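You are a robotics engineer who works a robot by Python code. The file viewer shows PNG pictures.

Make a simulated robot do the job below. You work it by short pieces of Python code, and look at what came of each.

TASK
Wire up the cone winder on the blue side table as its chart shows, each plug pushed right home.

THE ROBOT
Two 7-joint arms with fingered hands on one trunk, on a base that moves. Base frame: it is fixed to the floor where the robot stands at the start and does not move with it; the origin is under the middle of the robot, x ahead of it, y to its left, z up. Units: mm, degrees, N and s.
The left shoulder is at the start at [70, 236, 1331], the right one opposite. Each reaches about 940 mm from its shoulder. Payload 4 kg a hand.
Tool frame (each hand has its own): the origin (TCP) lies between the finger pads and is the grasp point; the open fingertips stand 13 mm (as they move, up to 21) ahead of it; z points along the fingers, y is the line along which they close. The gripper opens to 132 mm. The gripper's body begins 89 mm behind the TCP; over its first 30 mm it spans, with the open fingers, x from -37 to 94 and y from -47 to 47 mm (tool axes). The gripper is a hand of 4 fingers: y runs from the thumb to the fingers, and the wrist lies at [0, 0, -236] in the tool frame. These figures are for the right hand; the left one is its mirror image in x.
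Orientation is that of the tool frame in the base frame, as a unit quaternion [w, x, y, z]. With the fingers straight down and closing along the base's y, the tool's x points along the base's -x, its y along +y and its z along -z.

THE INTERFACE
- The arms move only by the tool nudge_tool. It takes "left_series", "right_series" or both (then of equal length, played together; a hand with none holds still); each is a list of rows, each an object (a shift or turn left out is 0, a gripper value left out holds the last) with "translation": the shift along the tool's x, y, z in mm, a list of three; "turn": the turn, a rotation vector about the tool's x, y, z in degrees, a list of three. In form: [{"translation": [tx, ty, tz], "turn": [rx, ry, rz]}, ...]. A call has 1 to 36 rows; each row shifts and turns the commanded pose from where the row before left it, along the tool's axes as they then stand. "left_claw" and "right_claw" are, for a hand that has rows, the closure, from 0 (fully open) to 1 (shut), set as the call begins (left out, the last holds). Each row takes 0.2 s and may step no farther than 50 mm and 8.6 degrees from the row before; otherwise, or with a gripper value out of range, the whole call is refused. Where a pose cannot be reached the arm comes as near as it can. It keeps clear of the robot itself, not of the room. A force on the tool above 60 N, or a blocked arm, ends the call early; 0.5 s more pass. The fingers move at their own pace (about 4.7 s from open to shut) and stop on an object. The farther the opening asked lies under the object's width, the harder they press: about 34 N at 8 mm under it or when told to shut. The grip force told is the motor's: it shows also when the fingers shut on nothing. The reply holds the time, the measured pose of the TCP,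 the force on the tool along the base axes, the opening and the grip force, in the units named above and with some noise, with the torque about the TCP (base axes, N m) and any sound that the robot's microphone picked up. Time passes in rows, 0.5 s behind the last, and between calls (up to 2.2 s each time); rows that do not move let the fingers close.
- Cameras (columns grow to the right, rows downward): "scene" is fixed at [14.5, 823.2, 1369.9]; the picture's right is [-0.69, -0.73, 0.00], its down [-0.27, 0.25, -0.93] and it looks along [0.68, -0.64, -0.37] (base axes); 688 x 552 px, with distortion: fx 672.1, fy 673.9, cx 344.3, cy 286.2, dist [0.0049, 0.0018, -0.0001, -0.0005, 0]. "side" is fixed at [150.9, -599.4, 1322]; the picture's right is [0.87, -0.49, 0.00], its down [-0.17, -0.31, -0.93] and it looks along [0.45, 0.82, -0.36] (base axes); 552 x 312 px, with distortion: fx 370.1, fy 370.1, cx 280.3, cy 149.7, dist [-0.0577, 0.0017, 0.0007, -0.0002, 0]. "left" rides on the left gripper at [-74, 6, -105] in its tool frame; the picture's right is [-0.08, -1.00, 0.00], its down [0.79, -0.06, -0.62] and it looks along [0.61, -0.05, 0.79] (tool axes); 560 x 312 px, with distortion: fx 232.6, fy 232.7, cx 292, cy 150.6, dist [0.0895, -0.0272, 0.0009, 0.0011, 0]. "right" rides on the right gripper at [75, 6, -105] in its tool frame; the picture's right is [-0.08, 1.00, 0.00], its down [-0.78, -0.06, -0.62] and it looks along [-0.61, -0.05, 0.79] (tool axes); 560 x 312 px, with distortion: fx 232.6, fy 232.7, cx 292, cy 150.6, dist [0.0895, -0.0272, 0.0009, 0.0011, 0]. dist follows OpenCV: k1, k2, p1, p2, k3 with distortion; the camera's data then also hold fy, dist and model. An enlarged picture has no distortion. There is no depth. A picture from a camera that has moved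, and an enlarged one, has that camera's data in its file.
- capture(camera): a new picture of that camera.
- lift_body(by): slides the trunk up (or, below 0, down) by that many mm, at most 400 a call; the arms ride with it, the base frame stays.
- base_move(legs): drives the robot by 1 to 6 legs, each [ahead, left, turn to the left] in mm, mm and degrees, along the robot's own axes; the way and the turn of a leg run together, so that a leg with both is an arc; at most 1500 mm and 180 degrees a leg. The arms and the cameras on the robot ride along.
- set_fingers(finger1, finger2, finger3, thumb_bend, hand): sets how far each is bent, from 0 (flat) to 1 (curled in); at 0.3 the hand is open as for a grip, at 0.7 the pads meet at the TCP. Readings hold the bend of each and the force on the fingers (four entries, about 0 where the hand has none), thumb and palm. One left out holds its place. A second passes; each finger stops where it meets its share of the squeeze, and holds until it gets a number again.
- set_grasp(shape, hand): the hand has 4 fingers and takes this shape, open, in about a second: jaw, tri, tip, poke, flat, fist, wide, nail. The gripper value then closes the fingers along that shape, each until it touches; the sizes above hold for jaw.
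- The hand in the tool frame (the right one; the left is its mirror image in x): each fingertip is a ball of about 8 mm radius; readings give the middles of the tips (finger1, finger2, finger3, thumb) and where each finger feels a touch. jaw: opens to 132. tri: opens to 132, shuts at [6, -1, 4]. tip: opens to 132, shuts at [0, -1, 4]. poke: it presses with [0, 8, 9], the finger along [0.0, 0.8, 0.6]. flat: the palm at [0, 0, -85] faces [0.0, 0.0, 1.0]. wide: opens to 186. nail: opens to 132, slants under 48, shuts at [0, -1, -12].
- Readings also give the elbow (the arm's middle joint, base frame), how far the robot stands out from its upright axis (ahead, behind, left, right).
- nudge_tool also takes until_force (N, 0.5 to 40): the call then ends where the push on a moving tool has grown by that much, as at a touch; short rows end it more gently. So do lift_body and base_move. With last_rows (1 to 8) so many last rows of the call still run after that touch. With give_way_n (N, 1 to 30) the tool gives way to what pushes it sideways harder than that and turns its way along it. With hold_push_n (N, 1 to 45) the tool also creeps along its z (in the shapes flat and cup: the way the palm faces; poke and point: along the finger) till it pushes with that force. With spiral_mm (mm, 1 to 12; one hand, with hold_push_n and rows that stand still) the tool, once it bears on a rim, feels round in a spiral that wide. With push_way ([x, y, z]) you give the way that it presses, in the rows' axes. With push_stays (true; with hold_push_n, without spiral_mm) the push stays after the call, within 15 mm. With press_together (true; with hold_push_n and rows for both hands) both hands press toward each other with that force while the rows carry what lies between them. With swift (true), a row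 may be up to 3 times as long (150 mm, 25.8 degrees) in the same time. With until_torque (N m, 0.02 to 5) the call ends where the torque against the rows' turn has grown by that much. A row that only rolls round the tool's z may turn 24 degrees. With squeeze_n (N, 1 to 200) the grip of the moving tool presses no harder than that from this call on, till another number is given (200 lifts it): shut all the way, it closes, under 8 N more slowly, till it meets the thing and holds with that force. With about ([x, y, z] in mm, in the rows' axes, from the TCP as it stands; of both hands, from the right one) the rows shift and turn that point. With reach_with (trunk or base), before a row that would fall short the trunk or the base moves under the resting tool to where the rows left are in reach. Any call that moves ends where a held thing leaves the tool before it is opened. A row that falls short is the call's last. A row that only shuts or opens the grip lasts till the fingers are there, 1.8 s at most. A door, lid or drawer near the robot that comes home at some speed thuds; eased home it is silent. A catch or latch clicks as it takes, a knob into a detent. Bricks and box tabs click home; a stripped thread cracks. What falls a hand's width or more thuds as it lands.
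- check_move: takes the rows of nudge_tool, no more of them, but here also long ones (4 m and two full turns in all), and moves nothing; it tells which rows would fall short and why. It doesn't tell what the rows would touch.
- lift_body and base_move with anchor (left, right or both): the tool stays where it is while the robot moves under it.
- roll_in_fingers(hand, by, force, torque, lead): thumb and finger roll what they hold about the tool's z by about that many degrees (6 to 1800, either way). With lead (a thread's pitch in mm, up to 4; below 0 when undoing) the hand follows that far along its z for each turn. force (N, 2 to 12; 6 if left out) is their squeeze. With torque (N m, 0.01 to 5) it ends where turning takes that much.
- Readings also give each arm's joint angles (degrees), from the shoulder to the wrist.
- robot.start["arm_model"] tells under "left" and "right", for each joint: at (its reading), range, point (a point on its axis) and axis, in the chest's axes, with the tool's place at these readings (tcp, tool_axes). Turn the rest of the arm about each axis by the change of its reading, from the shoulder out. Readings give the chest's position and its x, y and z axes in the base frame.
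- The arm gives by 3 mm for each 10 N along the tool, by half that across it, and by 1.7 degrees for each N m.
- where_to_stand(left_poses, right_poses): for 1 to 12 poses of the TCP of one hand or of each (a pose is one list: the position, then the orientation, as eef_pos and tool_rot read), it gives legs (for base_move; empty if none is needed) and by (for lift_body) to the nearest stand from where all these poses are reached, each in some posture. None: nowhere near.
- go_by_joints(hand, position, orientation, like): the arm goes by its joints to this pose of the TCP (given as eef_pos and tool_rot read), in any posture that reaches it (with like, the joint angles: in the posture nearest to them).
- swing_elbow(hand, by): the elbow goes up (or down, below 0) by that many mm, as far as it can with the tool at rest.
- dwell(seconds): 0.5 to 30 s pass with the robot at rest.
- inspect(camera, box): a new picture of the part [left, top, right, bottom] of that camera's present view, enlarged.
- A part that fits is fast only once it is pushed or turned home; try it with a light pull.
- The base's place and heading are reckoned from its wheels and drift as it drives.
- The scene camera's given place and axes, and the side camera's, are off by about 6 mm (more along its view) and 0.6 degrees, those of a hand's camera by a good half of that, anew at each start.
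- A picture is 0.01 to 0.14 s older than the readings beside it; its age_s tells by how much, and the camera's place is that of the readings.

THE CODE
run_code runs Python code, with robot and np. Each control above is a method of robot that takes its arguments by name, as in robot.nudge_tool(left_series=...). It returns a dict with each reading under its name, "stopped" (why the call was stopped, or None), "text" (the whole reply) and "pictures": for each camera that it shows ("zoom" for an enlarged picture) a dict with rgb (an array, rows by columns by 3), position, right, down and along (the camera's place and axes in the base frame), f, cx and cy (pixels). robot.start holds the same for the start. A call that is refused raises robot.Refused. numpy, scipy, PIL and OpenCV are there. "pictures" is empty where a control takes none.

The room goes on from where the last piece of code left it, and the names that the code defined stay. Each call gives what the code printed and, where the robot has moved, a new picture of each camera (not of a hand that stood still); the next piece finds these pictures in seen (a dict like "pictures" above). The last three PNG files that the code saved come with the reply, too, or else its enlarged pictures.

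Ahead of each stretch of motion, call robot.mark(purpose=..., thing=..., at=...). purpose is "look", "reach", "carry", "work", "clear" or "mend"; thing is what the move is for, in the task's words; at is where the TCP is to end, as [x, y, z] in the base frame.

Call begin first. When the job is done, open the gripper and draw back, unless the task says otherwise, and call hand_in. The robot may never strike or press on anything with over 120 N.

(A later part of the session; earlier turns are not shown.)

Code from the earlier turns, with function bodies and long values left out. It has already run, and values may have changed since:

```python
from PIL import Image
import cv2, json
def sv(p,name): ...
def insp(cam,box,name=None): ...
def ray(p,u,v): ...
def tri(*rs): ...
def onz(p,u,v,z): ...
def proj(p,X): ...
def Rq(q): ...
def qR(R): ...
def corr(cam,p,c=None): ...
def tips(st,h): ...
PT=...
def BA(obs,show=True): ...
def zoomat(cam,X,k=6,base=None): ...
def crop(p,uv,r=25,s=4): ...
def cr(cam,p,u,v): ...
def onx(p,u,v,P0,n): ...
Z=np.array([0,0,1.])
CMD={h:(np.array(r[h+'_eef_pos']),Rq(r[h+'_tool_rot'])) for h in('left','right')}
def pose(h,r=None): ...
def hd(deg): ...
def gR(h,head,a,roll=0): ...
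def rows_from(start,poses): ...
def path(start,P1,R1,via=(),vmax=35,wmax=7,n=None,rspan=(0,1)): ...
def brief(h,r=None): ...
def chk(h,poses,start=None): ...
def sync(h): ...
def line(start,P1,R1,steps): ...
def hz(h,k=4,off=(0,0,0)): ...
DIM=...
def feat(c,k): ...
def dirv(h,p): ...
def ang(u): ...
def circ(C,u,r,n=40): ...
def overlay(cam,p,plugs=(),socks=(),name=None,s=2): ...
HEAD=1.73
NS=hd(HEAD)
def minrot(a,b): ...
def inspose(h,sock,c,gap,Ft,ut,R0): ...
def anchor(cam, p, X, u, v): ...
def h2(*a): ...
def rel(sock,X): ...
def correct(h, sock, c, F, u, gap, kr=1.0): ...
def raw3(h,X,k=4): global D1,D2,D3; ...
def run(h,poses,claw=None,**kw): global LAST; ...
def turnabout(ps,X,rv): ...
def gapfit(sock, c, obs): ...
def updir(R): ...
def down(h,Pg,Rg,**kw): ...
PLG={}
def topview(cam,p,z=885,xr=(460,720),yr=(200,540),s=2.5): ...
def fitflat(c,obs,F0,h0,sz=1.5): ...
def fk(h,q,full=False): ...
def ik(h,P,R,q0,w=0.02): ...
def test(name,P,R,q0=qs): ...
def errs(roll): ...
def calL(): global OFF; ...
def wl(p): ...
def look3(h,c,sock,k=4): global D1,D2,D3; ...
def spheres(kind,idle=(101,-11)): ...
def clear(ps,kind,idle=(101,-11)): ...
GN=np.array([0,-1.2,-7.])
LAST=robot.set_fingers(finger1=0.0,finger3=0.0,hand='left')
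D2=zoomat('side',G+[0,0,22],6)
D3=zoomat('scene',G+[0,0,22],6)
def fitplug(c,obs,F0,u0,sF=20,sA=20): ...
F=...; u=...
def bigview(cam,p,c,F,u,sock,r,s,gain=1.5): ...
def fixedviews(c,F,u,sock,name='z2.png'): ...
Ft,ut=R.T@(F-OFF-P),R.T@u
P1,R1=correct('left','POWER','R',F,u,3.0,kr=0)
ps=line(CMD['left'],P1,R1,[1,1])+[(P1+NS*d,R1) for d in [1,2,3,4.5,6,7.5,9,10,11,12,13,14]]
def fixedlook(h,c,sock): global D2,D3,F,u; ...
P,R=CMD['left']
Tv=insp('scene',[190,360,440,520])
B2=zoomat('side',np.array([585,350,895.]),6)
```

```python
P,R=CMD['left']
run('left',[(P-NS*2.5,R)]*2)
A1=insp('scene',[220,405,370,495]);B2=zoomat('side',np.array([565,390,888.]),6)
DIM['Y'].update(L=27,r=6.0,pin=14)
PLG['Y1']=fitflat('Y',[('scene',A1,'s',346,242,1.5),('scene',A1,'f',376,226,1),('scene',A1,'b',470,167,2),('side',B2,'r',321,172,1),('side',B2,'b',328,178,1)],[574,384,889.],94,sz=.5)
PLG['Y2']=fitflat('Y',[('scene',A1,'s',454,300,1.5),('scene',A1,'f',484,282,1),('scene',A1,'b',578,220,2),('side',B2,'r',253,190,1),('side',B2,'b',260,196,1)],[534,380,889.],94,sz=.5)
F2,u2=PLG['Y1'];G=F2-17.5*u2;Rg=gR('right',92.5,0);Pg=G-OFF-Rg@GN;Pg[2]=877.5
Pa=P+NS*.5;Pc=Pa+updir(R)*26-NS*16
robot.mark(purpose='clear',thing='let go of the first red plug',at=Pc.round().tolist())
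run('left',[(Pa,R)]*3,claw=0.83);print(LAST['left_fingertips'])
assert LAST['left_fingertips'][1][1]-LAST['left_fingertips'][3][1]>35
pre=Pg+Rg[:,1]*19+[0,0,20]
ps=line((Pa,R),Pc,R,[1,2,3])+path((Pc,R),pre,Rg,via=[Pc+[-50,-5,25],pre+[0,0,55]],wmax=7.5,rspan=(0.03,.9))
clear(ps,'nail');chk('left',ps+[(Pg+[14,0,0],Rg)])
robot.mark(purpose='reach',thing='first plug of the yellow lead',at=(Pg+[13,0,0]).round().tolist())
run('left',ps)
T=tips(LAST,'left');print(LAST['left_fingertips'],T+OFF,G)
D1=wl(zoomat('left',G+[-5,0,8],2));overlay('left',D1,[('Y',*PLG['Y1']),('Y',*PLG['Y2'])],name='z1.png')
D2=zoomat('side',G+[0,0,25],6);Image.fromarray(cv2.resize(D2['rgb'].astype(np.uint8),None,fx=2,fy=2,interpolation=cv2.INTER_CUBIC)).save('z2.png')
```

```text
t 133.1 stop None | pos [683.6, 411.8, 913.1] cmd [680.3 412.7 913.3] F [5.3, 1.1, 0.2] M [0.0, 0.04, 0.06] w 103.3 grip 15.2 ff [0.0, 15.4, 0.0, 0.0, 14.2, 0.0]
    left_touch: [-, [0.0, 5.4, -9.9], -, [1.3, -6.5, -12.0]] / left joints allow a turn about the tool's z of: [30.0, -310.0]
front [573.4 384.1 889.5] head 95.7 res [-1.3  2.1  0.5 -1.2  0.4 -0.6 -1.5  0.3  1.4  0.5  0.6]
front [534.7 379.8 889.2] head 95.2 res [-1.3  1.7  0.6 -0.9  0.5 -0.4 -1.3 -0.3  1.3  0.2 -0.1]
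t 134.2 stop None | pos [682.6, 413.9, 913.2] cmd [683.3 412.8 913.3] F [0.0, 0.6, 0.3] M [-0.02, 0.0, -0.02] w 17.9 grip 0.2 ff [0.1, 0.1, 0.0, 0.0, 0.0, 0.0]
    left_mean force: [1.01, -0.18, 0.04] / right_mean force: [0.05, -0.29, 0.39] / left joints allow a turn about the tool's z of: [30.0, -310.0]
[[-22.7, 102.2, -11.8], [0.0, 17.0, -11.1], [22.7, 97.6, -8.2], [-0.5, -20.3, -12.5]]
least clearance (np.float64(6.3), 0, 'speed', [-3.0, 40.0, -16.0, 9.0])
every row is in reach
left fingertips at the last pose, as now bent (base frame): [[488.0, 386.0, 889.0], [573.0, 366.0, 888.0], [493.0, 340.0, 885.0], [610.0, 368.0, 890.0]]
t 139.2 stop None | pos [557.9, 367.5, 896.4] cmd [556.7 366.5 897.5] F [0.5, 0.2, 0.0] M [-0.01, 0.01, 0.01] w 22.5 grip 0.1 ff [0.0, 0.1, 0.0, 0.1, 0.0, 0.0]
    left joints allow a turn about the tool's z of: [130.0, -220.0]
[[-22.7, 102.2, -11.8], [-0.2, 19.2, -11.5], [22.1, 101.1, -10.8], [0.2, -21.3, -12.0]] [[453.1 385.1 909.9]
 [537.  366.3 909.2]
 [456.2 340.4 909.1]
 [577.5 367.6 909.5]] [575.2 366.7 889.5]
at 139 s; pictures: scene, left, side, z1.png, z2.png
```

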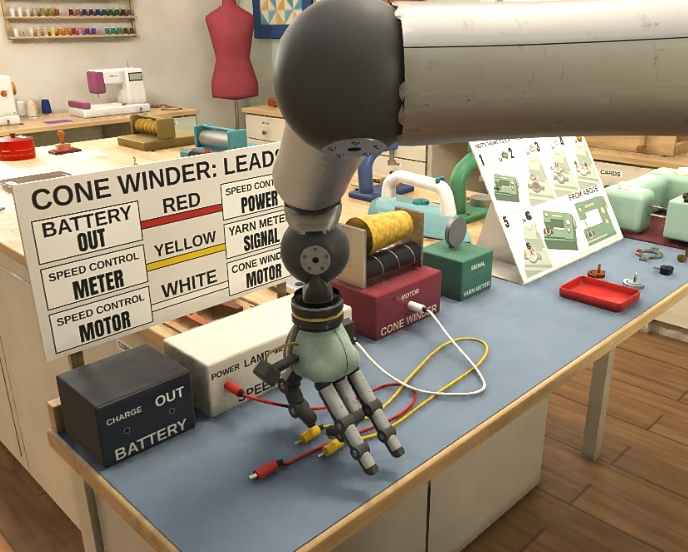

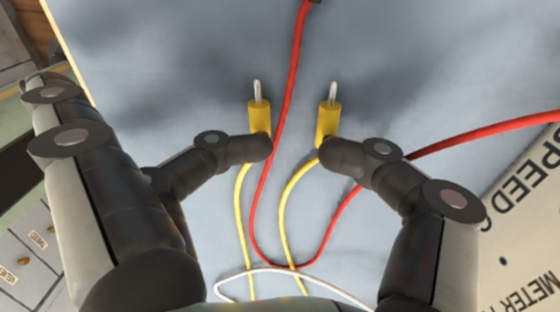

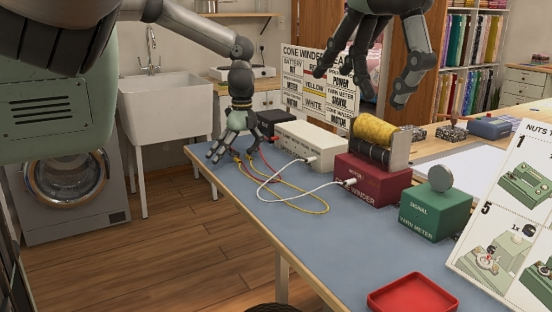

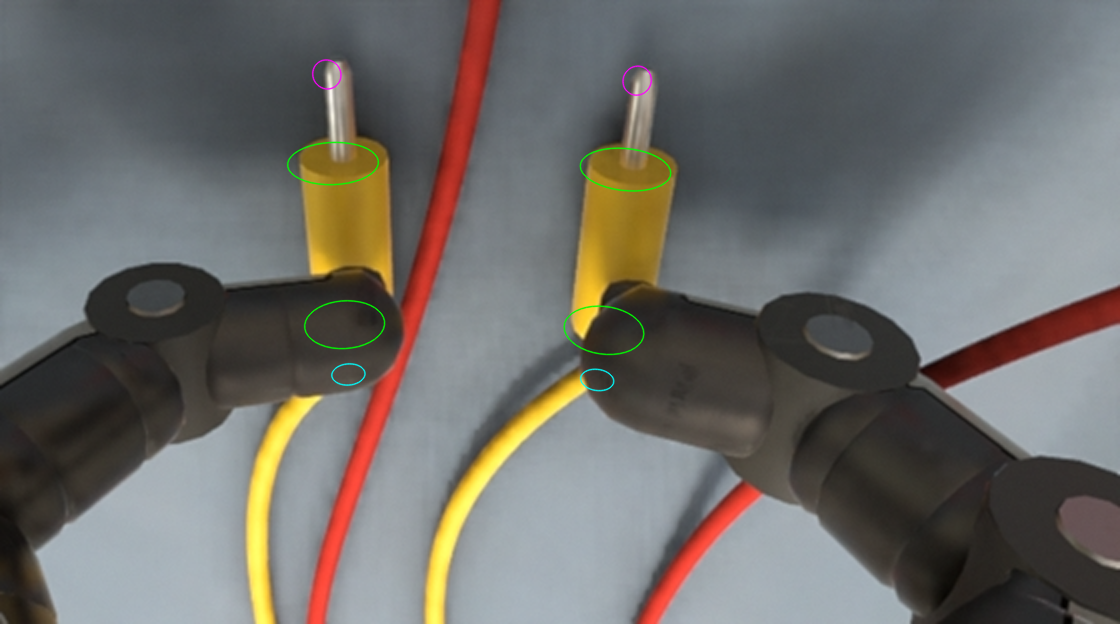

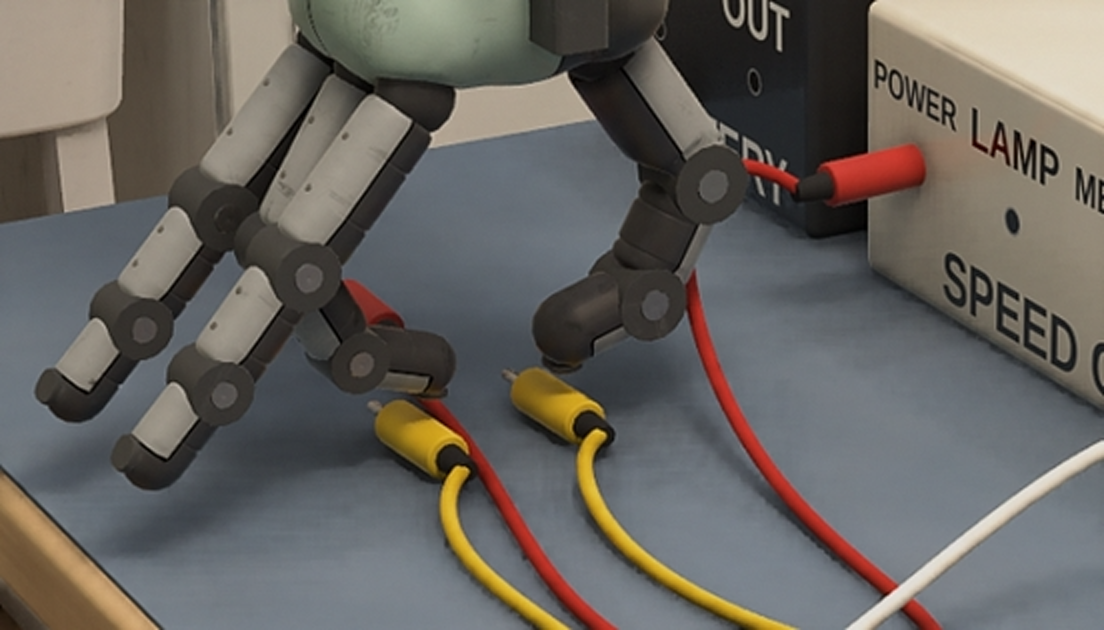

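```python
P,R=CMD['left'];ex=-R[:,1].copy();ex[2]=0
wp=[(2,24.5),(7,22.5),(14,20.5),(20,18),(25,16),(28,14.5),(30,13.3),(32,11.8),(34,10.3),(35.5,9),(36,8),(36,7.2)]
run('left',[(P+ex*dx+Z*(hb-29),R) for dx,hb in wp],until_force=6)
T=tips(LAST,'left');print(LAST['left_fingertips'],T+OFF)
D1=wl(zoomat('left',G+[8,0,0],2));Image.fromarray(cv2.resize(D1['rgb'].astype(np.uint8),None,fx=2,fy=2,interpolation=cv2.INTER_CUBIC)).save('z1.png')
D2=zoomat('side',G+[0,0,25],6);Image.fromarray(cv2.resize(D2['rgb'].astype(np.uint8),None,fx=2,fy=2,interpolation=cv2.INTER_CUBIC)).save('z2.png')
```

```text
t 142.2 stop None | pos [593.5, 366.8, 876.7] cmd [592.7 368.  875.7] F [0.1, -0.7, 4.2] M [0.02, 0.0, -0.01] w 23.1 grip 0.0 ff [0.0, 2.0, 0.2, 0.0, 2.6, 0.0]
    left_touch: [-, [-0.9, 16.0, -3.9], -, [0.0, -21.0, -2.9]] / left joints allow a turn about the tool's z of: [130.0, -230.0]
[[-22.7, 102.2, -11.8], [-0.2, 19.2, -11.5], [22.1, 101.1, -10.8], [0.3, -20.8, -12.7]] [[488.7 384.5 890.1]
 [572.6 365.6 889.5]
 [491.7 339.8 889.2]
 [612.6 366.8 890.5]]
at 142 s; pictures: scene, left, side, z1.png, z2.png
```

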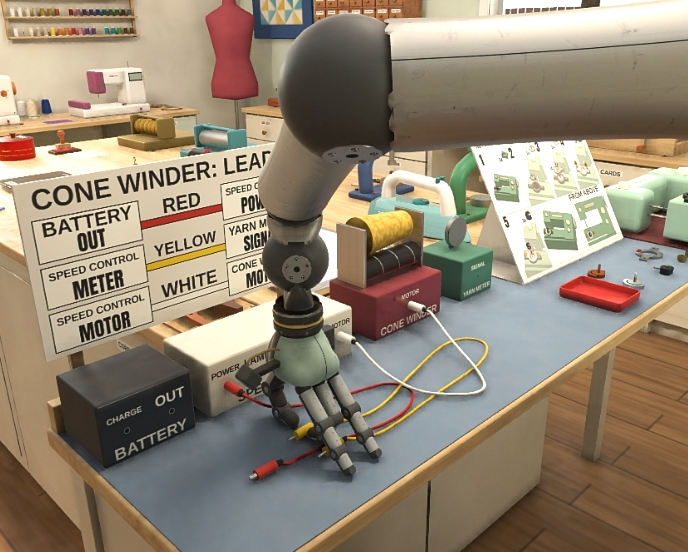

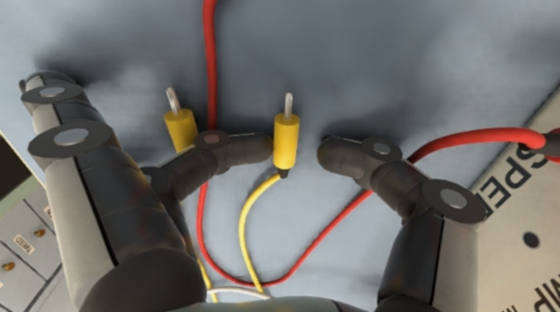

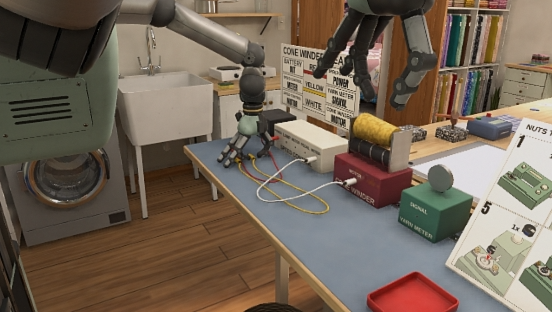

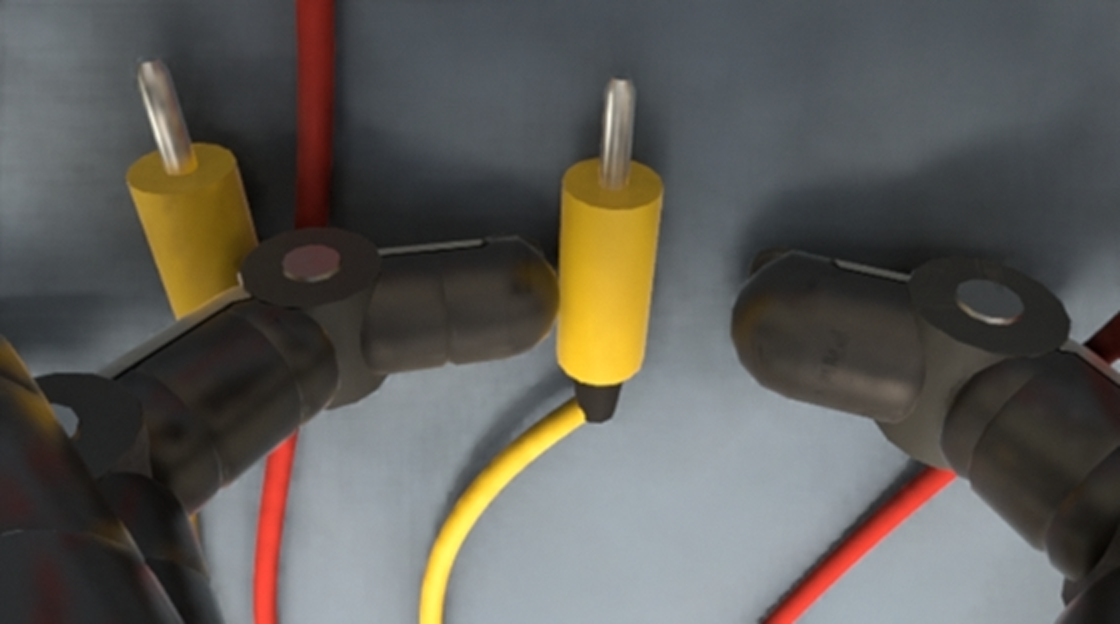

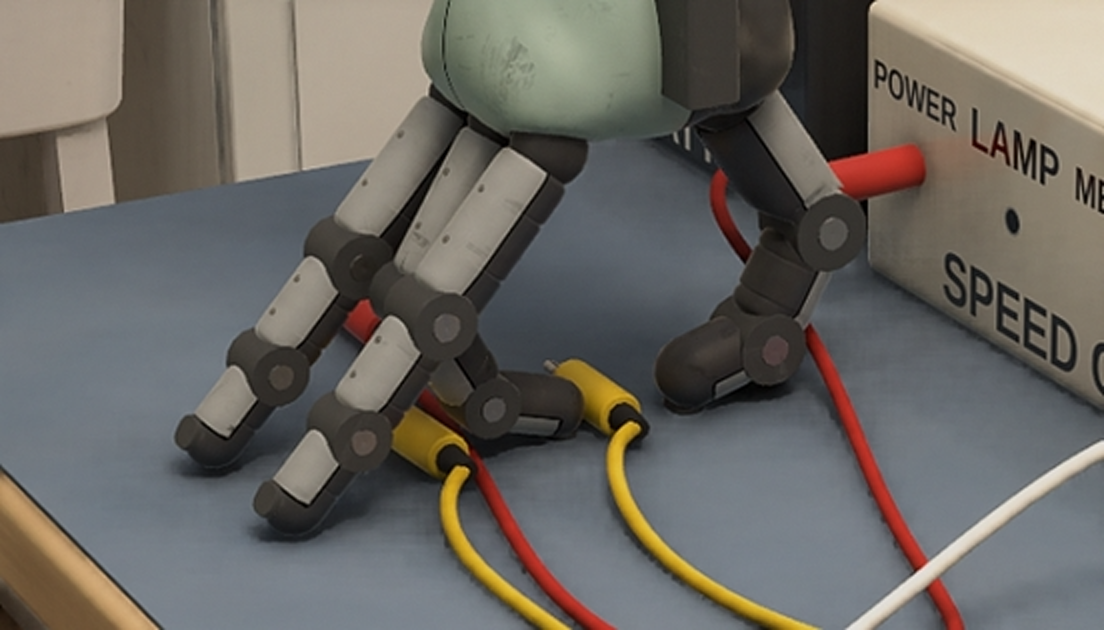

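```python
P,R=CMD['left']
run('left',[(P,R)]*7,claw=1.0,squeeze_n=20)
print(LAST['left_fingertips'])
if LAST['left_finger forces'][1]<12: run('left',[(P,R)]*3)
LAST=robot.set_fingers(finger1=0.0,finger3=0.0,hand='left');brief('left');print(LAST['left_fingertips'])
robot.mark(purpose='carry',thing='yellow plug to the speed control METER socket',at=[665,306,914])
run('left',line((P,R),P+[0,-2,25],R,[6,8,8]));print(LAST['left_fingertips'])
K2=insp('left',[240,88,350,182]);sv(K2,'z1.png')
X=pose('left')[0]+[0,0,9]
D2=zoomat('side',X,6);sv(D2,'z2.png');D3=zoomat('scene',X,6);sv(D3,'z3.png')
```

```text
t 144.8 stop None | pos [589.5, 367.9, 877.7] cmd [592.7 368.  875.7] F [-3.9, 0.5, 7.7] M [0.02, 0.63, -0.02] w 4.7 grip 20.3 ff [4.0, 16.9, 3.3, 0.1, 16.2, 0.0]
    left_mean force: [-1.39, -0.1, 5.18] / left_touch: [[-23.5, 96.1, 0.1], [0.7, 3.6, -10.7], [23.0, 96.8, 0.1], [-0.1, -6.9, -9.7]] / right_mean force: [0.1, -0.1, 0.06] / left joints allow a turn about the tool's z of: [130.0, -230.0]
[[-23.3, 96.4, -6.7], [0.4, 9.1, -10.8], [23.5, 96.2, -7.3], [-0.4, -14.0, -12.6]]
t 145.7 stop None | pos [592.7, 369.1, 875.6] cmd [592.7 368.  875.7] F [-2.2, -0.3, 5.5] M [-0.01, -0.05, 0.03] w 102.9 grip 19.4 ff [0.0, 20.1, 0.0, 0.0, 17.9, 0.0]
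    left_mean force: [-1.66, -0.06, 5.68] / left_touch: [-, [-0.2, 3.9, -9.8], -, [-0.4, -6.4, -11.1]] / right_mean force: [-0.13, 0.18, 0.06]
[[-22.7, 101.9, -11.9], [0.4, 9.1, -10.8], [22.7, 104.7, -13.3], [-0.4, -14.0, -12.6]]
t 146.8 stop None | pos [593.9, 366.8, 898.3] cmd [592.7 366.  900.7] F [0.1, 0.7, 0.1] M [0.0, -0.02, 0.0] w 100.8 grip 16.4 ff [0.0, 17.2, 0.1, 0.0, 16.4, 0.0]
    left_touch: [-, [-0.1, 4.3, -9.2], -, [0.7, -7.4, -10.1]] / left joints allow a turn about the tool's z of: [130.0, -230.0]
[[-23.3, 99.7, -10.8], [0.4, 9.1, -10.8], [23.1, 102.0, -11.5], [-0.4, -14.0, -12.6]]
at 147 s; pictures: scene, left, side, z1.png, z2.png, z3.png
```

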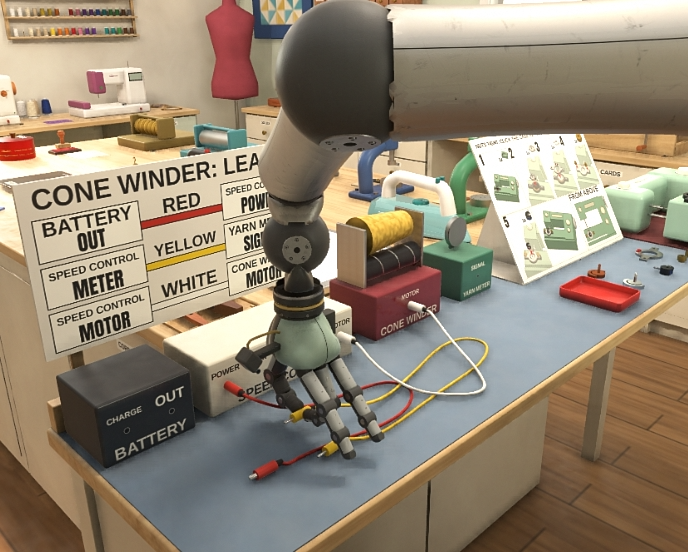

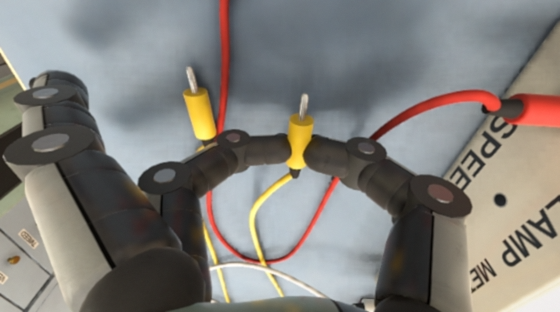

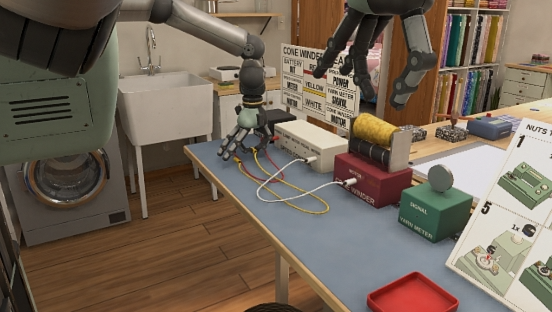

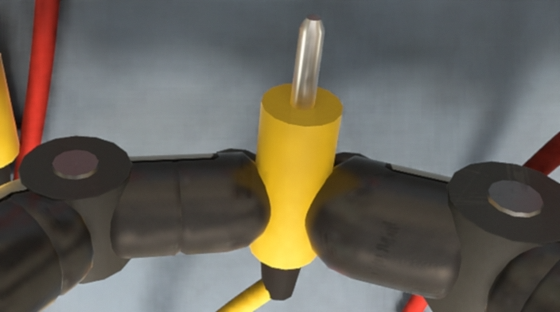

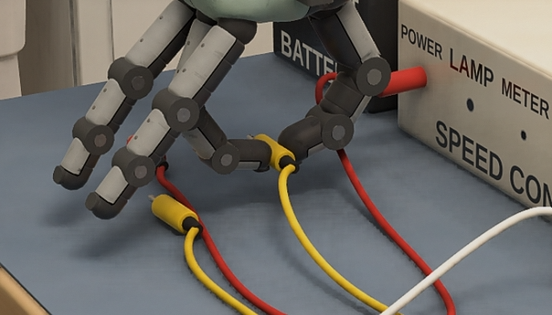

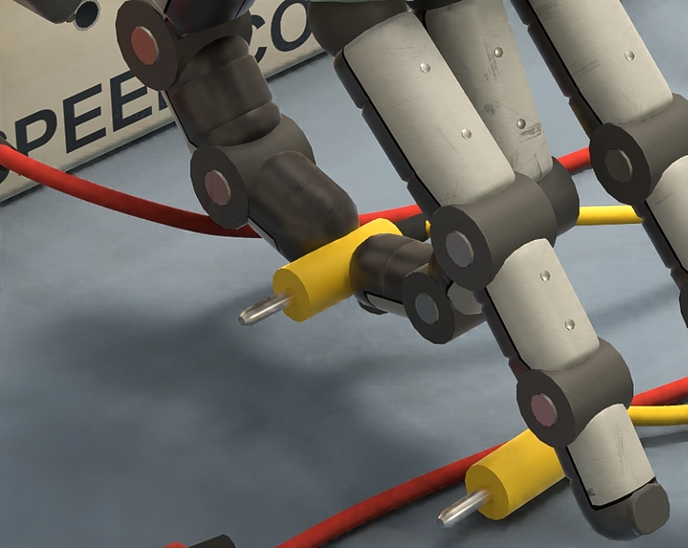

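```python
P,R=pose('left');k=wl(K2)
F,u=fitplug('Y',[('left',k,'t',313,18,1),('left',k,'f',302,105,1),('left',k,'r',284,247,1.5),('left',k,'fe',301,126,.7),('left',k,'fe',261,103,.7),('left',k,'fe',343,109,.7),('left',k,'fe',285,85,.7),('left',k,'re',284,269,1),
('side',D2,'r',284,158,2),('scene',D3,'t',241,319.5,2),('scene',D3,'f',291,295,2)],P+OFF+R@[-17,-2,-9],hd(92))
Ft,ut=R.T@(F-OFF-P),R.T@u;print(Ft,ut*100)
IN=['SMOTOR','WMOTOR','POWER']
def clearplugs(ps,kind='nail'):
    S=spheres(kind);best=(1e9,)
    for i,(P,R) in enumerate(ps):
        W=S[:,:3]@R.T+P+OFF
        for n in IN:
            d=W-PT[n];a=np.clip(d@NS,-60,0);dd=np.linalg.norm(d-a[:,None]*NS,axis=1)-S[:,3]-6.5;j=dd.argmin()
            if dd[j]<best[0]: best=(round(dd[j],1),i,n,S[j].tolist())
    print('least clearance to plugs',best)
P1,R1=inspose('left','METER','Y',8,Ft,ut,gR('right',HEAD,0,33));P1=P1-OFF
P0=CMD['left'][0]
ps=path(CMD['left'],P1,R1,via=[P0+[3,-20,25],P1+[-40,8,12]],wmax=7.5,rspan=(0,.92))
clear(ps+[(P1+NS*22,R1)],'nail');clearplugs(ps+[(P1+NS*22,R1)]);chk('left',ps+[(P1+NS*30,R1)])
```

```text
front [591.6 383.7 909.6] head,pitch [92.2  0.6] res [ 0.5 -3.   0.1  0.5  0.3 -1.3 -3.3 -0.8 -0.8 -0.2 -1.1 -0.7  1.5 -1.3
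  2.8 -0.5  1.8] sd [0.1 0.2 0.3 0.4 0.4]
[-17.5  -0.1 -10.1] [-100.    -0.3   -1.3]
least clearance (np.float64(0.4), 18, 'speed', [-3.0, -41.0, -79.0, 13.0])
least clearance to plugs (np.float64(18.2), 17, 'SMOTOR', [3.0, -56.0, -48.0, 11.5])
every row is in reach
left fingertips at the last pose, as now bent (base frame): [[716.0, 386.0, 975.0], [695.0, 309.0, 926.0], [670.0, 386.0, 978.0], [696.0, 290.0, 915.0]]
at 147 s; pictures: scene, side
```

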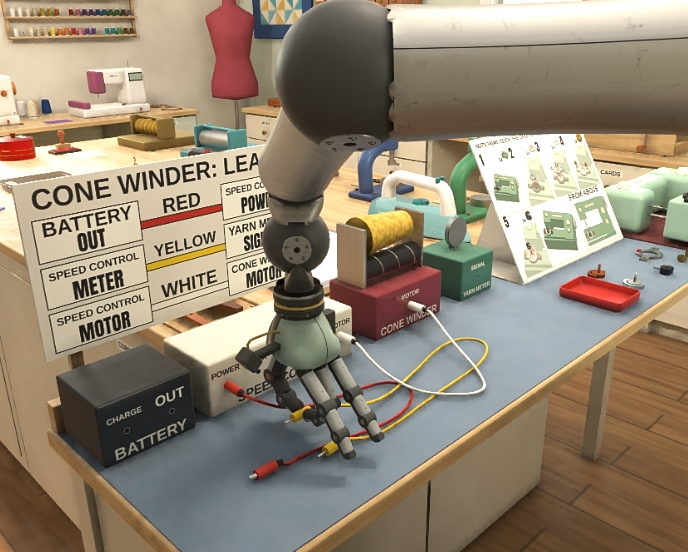

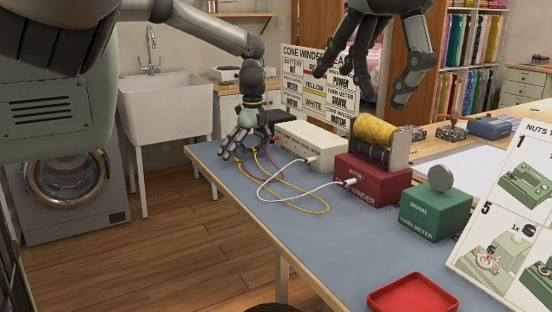

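```python
DIM['Y'].update(L=27.5,pin=13.6)
R1=gR('right',HEAD,0,33);P1=PT['METER']-NS*8-R1@(Ft+13.6*ut)-OFF
ps=path(CMD['left'],P1,R1,via=[P0+[3,-20,25],P1+[-40,8,12]],wmax=7.5,rspan=(0,.92))
robot.mark(purpose='carry',thing='yellow plug to the speed control METER socket',at=P1.round().tolist())
run('left',ps);print(LAST['left_joint angles'])
fixedlook('left','Y','METER');print(ang(u))
```

```text
t 150.8 stop None | pos [665.1, 308.6, 910.3] cmd [665.1 307.7 912.4] F [-0.2, 0.4, 0.6] M [0.02, 0.01, 0.04] w 100.8 grip 17.0 ff [0.0, 17.3, 0.0, 0.0, 16.5, 0.1]
    left_touch: [-, [-0.3, 4.1, -9.1], -, [-0.4, -6.2, -9.7]] / left joints allow a turn about the tool's z of: [50.0, -300.0]
[95.0, 9.6, -137.9, 66.1, -76.6, 5.7, -122.6]
front rel by readings [-21.5   1.   -2.2]
[1.  0.4]
at 151 s; pictures: scene, left, side, z2.png
```

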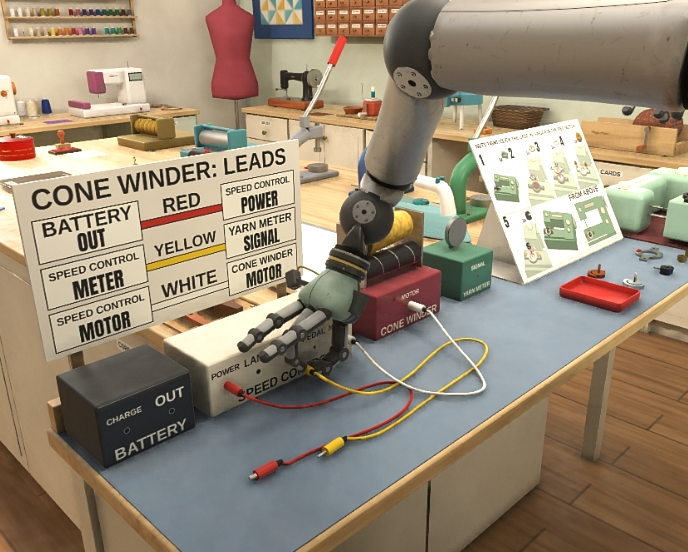

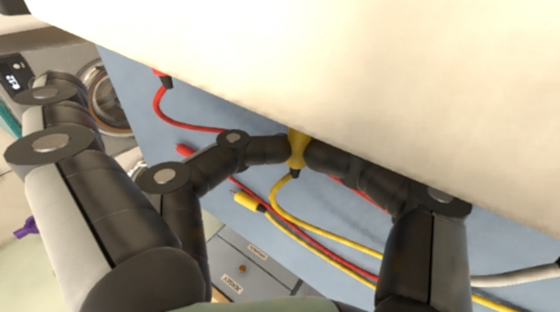

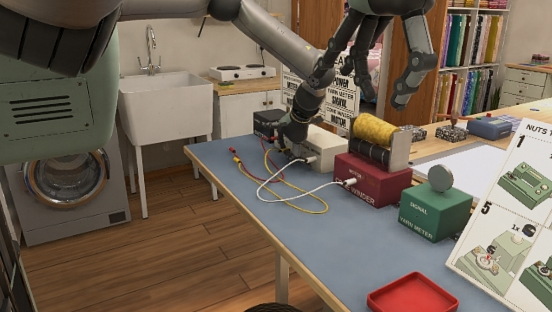

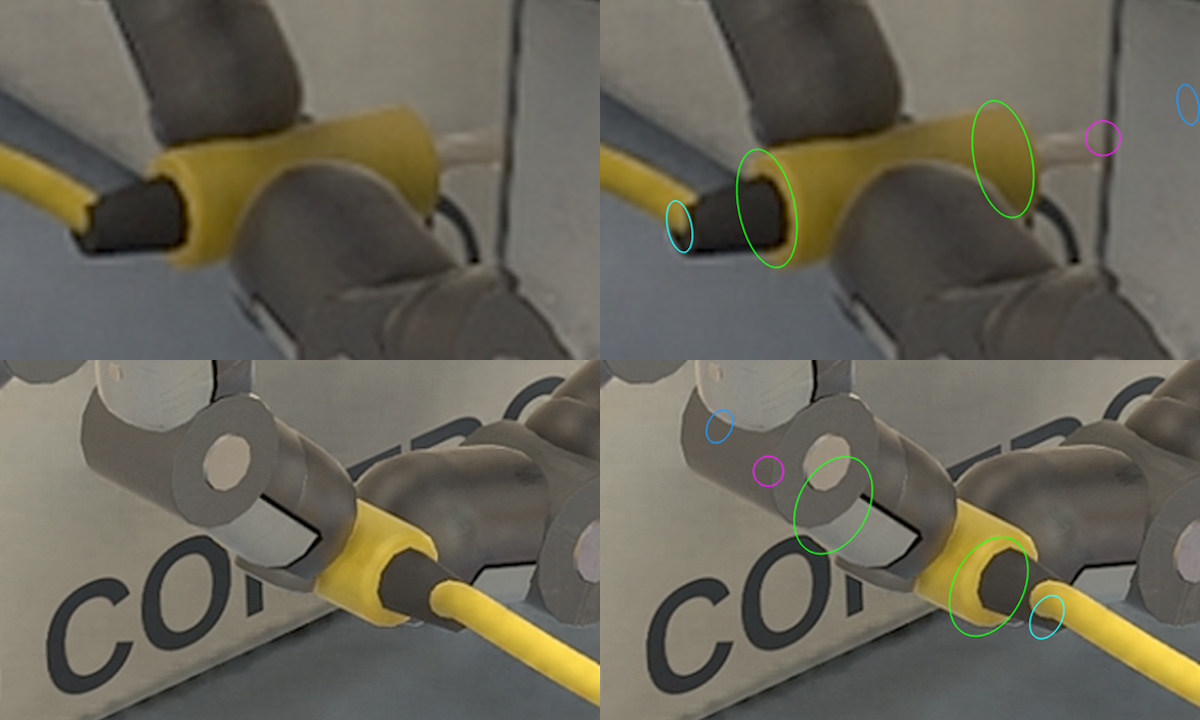

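```python
def mo(cam,k,x,y,s):
    p=D2 if cam=='side' else D3;uv=proj(corr(cam,p),F-u*12)
    q=uv+(np.array([x-300,y-180])/5 if cam=='side' else np.array([x-300,y-540])/2)
    return (cam,p,k,q[0],q[1],s)
ob=[mo('side','r',172,210,.6),mo('side','f',408,163,.6),mo('scene','r',398,577,1),mo('scene','b',453,605,1.5)]
P,R=pose('left');F,u=fitplug('Y',ob,F,u,sA=1.0)
print('tip rel',rel('METER',F+u*13.6));Ft,ut=R.T@(F-OFF-P),R.T@u
P1,R1=correct('left','METER','Y',F,u,2.5,kr=0.7)
robot.mark(purpose='work',thing='push the yellow plug into the speed control METER socket',at=(P1+NS*16).round().tolist())
ps=line(CMD['left'],P1,R1,[1,1])+[(P1+NS*d,R1) for d in [.7,1.5,2.5,3.5,4.5,6,7.5,9,10.5,12,13,14,15,16]]
run('left',ps,until_force=6)
fixedlook('left','Y','METER')
```

```text
front [681.  301.4 920. ] head,pitch [ 1.  -0.5] res [ 0.3 -0.9  0.4 -0.3 -0.1  0.5  0.9  0.7] sd [0.2 0.4 0.3 0.8 0.6]
tip rel [-8.  -0.6 -2.2]
t 154.2 stop stopped in row 15 (left hand): the force on the tool changed by as much as was asked; the commanded pose now lies on the row's line, as far along as the tool got | pos [681.4, 308.3, 912.0] cmd [681.3 308.6 914.4] F [-1.9, 0.1, 0.8] M [-0.01, -0.01, 0.05] w 100.8 grip 16.8 ff [0.0, 17.4, 0.0, 0.0, 16.0, 0.0]
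    left_touch: [-, [0.3, 4.1, -9.7], -, [0.1, -6.7, -9.5]] / left joints allow a turn about the tool's z of: [50.0, -300.0] / stopped in row 15 (left hand): the force on the tool changed by as much as was asked; the commanded pose now lies on the row's line, as far along as the tool got
front rel by readings [-5.3 -1.1 -0.3]
at 154 s; pictures: scene, left, side, z2.png
```

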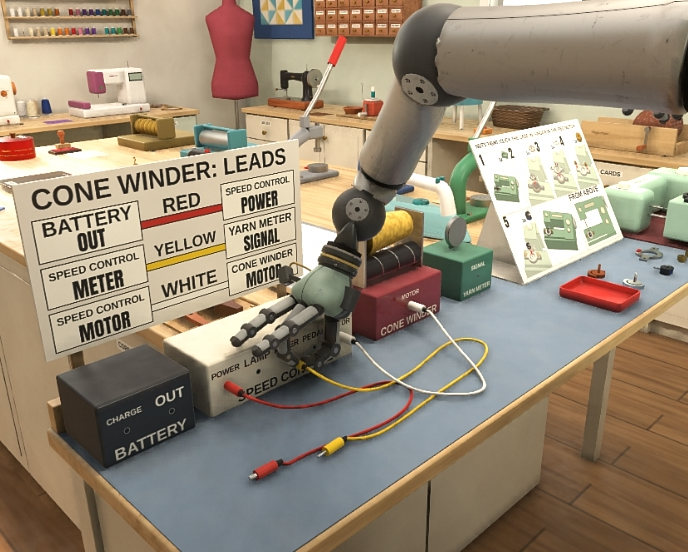

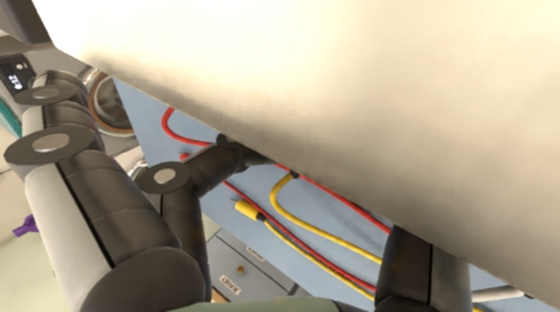

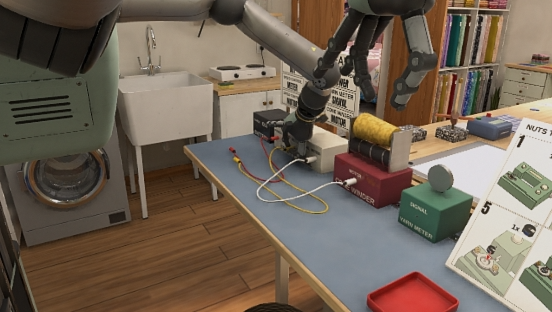

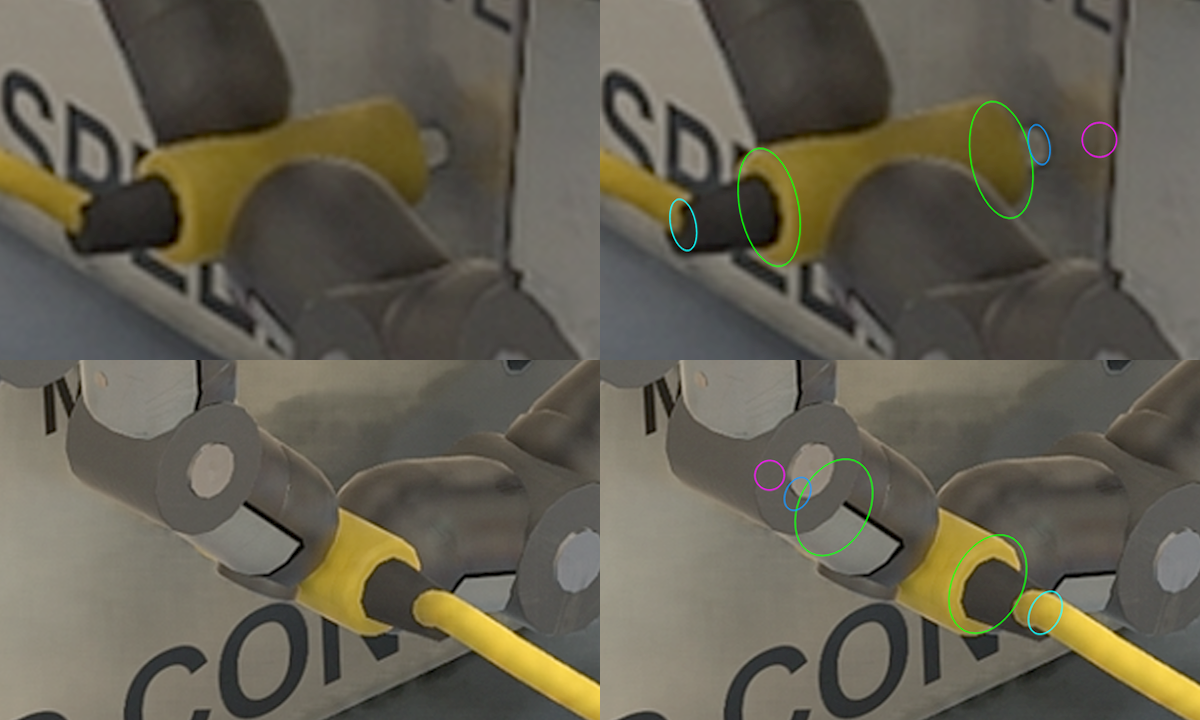

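```python
P,R=CMD['left']
run('left',[(P+NS*d,R) for d in [2,4,6,7.5,9,10,11,12,12]],until_force=17)
if 'snap' in LAST['text']:
    P,R=CMD['left']
    robot.mark(purpose='work',thing='light pull on the seated yellow plug',at=(P-NS*9).round().tolist())
    run('left',[(P-NS*d,R) for d in [4,7.5,9,9]])
fixedlook('left','Y','METER')
A1=insp('scene',[220,405,370,495],'z1.png');B2=zoomat('side',np.array([565,390,888.]),6);sv(B2,'z3.png')
```

```text
t 156.1 stop None | pos [686.5, 308.3, 913.1] cmd [693.3 309.  914.4] F [-13.0, 0.6, 0.8] M [0.0, -0.08, -0.04] w 100.8 grip 16.3 ff [0.0, 17.6, 0.0, 0.0, 15.4, 0.1]
    left_touch: [-, [0.0, 4.0, -9.9], -, [-0.1, -6.6, -10.1]] / left joints allow a turn about the tool's z of: [40.0, -300.0] / heard: snap
t 157.0 stop None | pos [686.6, 306.9, 914.0] cmd [684.3 308.7 914.4] F [3.8, 2.2, -1.6] M [0.02, -0.01, 0.07] w 100.7 grip 14.7 ff [0.0, 16.6, 0.0, 0.0, 14.5, 0.0]
    left_touch: [-, [0.0, 3.3, -10.1], -, [-0.5, -6.2, -10.3]] / left joints allow a turn about the tool's z of: [50.0, -300.0]
front rel by readings [-0.2 -2.7  1.7]
at 157 s; pictures: scene, left, side, z2.png, z1.png, z3.png
```

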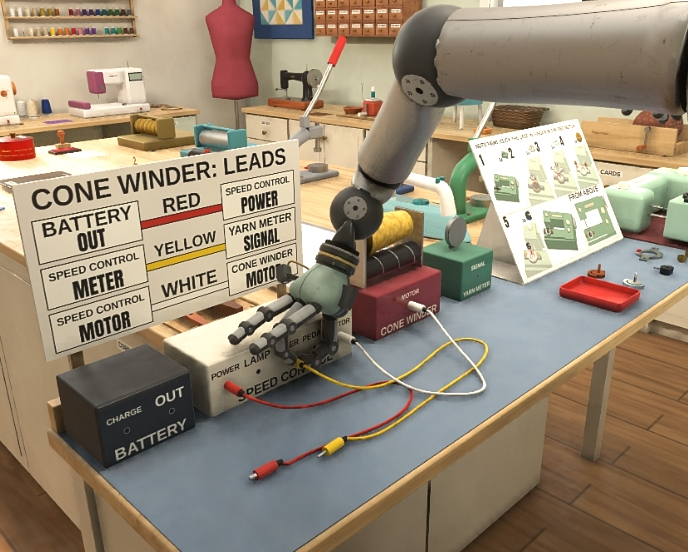

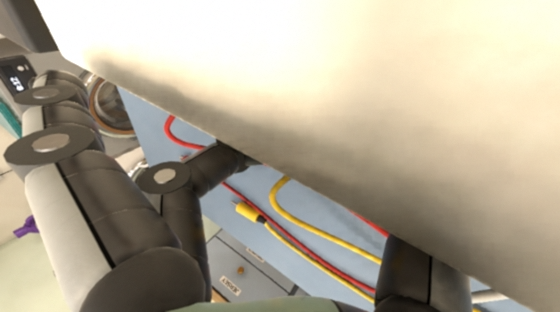

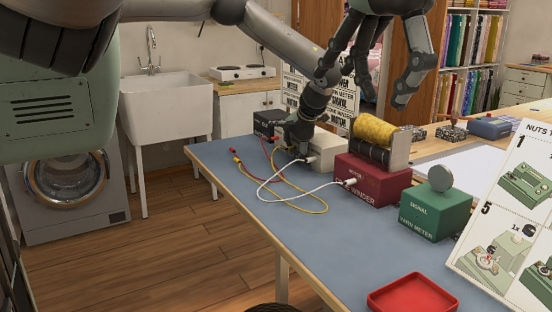

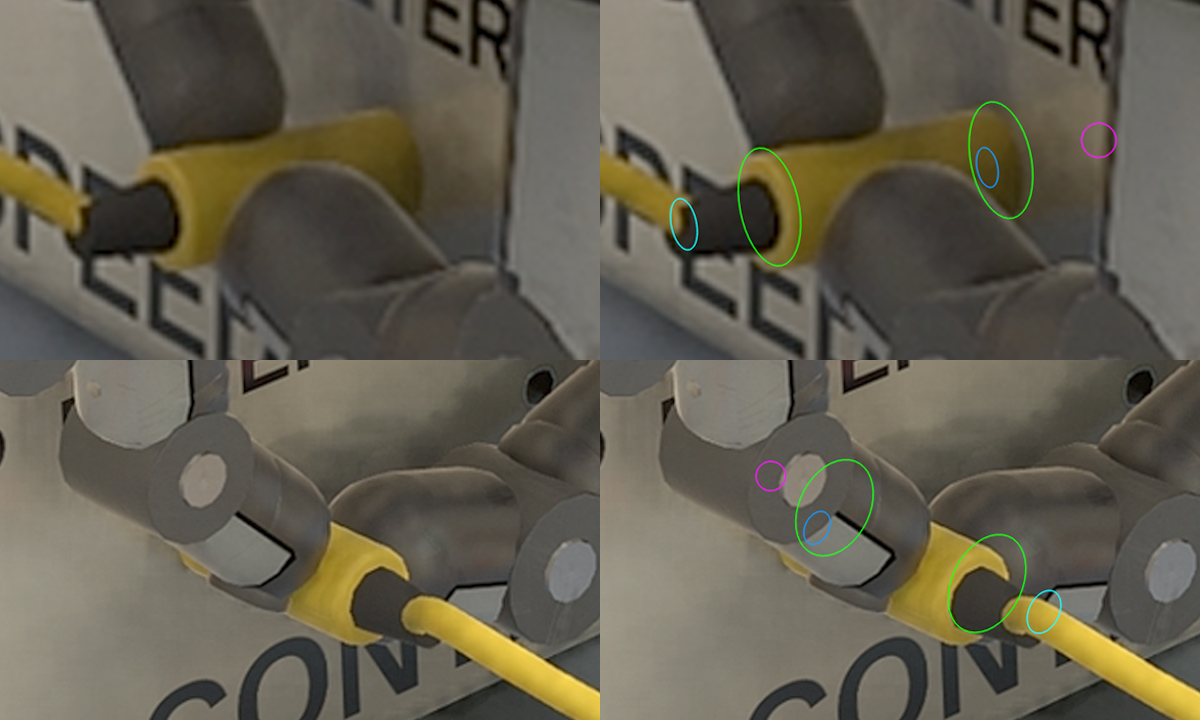

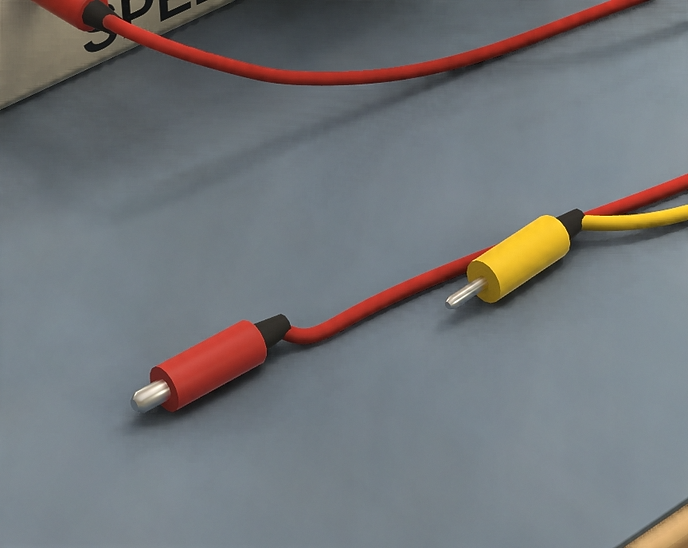

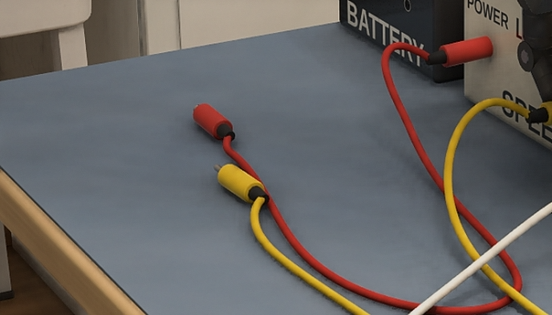

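```python
IN.append('METER')
P,R=CMD['left']
F2,u2=PLG['R2'];G=F2-17.5*u2;Rg=gR('right',89.6,0);Pg=G-OFF-Rg@GN+[.8,0,0];Pg[2]=877.3
Pa=P+NS*2;Pc=Pa+updir(R)*26-NS*16
robot.mark(purpose='clear',thing='let go of the first yellow plug',at=Pc.round().tolist())
run('left',[(Pa,R)]*3,claw=0.83);print(LAST['left_fingertips'])
assert LAST['left_fingertips'][1][1]-LAST['left_fingertips'][3][1]>35
pre=Pg+[0,0,18]
ps=line((Pa,R),Pc,R,[1,2,3])+path((Pc,R),pre,Rg,via=[Pc+[-45,15,35],pre+[0,-10,60]],wmax=7.5,rspan=(0.03,.9))
clear(ps,'nail');clearplugs(ps[3:])
robot.mark(purpose='reach',thing='second plug of the red lead',at=Pg.round().tolist())
run('left',ps)
T=tips(LAST,'left');print(LAST['left_fingertips'],T+OFF,G)
D1=wl(zoomat('left',G+[0,0,5],2.5));overlay('left',D1,[('R',*PLG['R2'])],name='z1.png')
```

```text
t 158.8 stop None | pos [686.7, 309.0, 915.7] cmd [686.3 308.8 914.4] F [-0.1, 0.1, -0.2] M [-0.02, 0.03, -0.01] w 23.3 grip 0.0 ff [0.0, 0.1, 0.0, 0.0, 0.1, 0.1]
    left_mean force: [0.18, 0.43, -0.05] / right_mean force: [0.0, 0.05, 0.11] / left joints allow a turn about the tool's z of: [50.0, -300.0]
[[-22.5, 102.1, -12.2], [-0.2, 19.2, -11.1], [23.1, 102.0, -11.5], [0.3, -21.8, -11.4]]
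least clearance (np.float64(3.9), 0, 'speed', [-3.0, -41.0, -79.0, 13.0])
least clearance to plugs (np.float64(15.4), 3, 'METER', [0.0, -21.0, -11.0, 9.5])
t 164.2 stop None | pos [558.5, 450.0, 894.1] cmd [556.9 450.  895.3] F [1.0, 0.4, 0.0] M [-0.01, 0.01, 0.0] w 23.3 grip 0.1 ff [0.0, 0.0, 0.0, 0.0, 0.1, 0.0]
    left joints allow a turn about the tool's z of: [110.0, -240.0]
[[-22.5, 102.1, -12.2], [-0.2, 19.2, -11.1], [23.1, 102.0, -11.5], [0.3, -21.8, -11.4]] [[455.  473.  908.3]
 [537.6 449.8 906.6]
 [454.6 427.4 907.5]
 [578.6 448.8 906.6]] [555.5 449.3 889.5]
at 164 s; pictures: scene, left, side, z1.png
```

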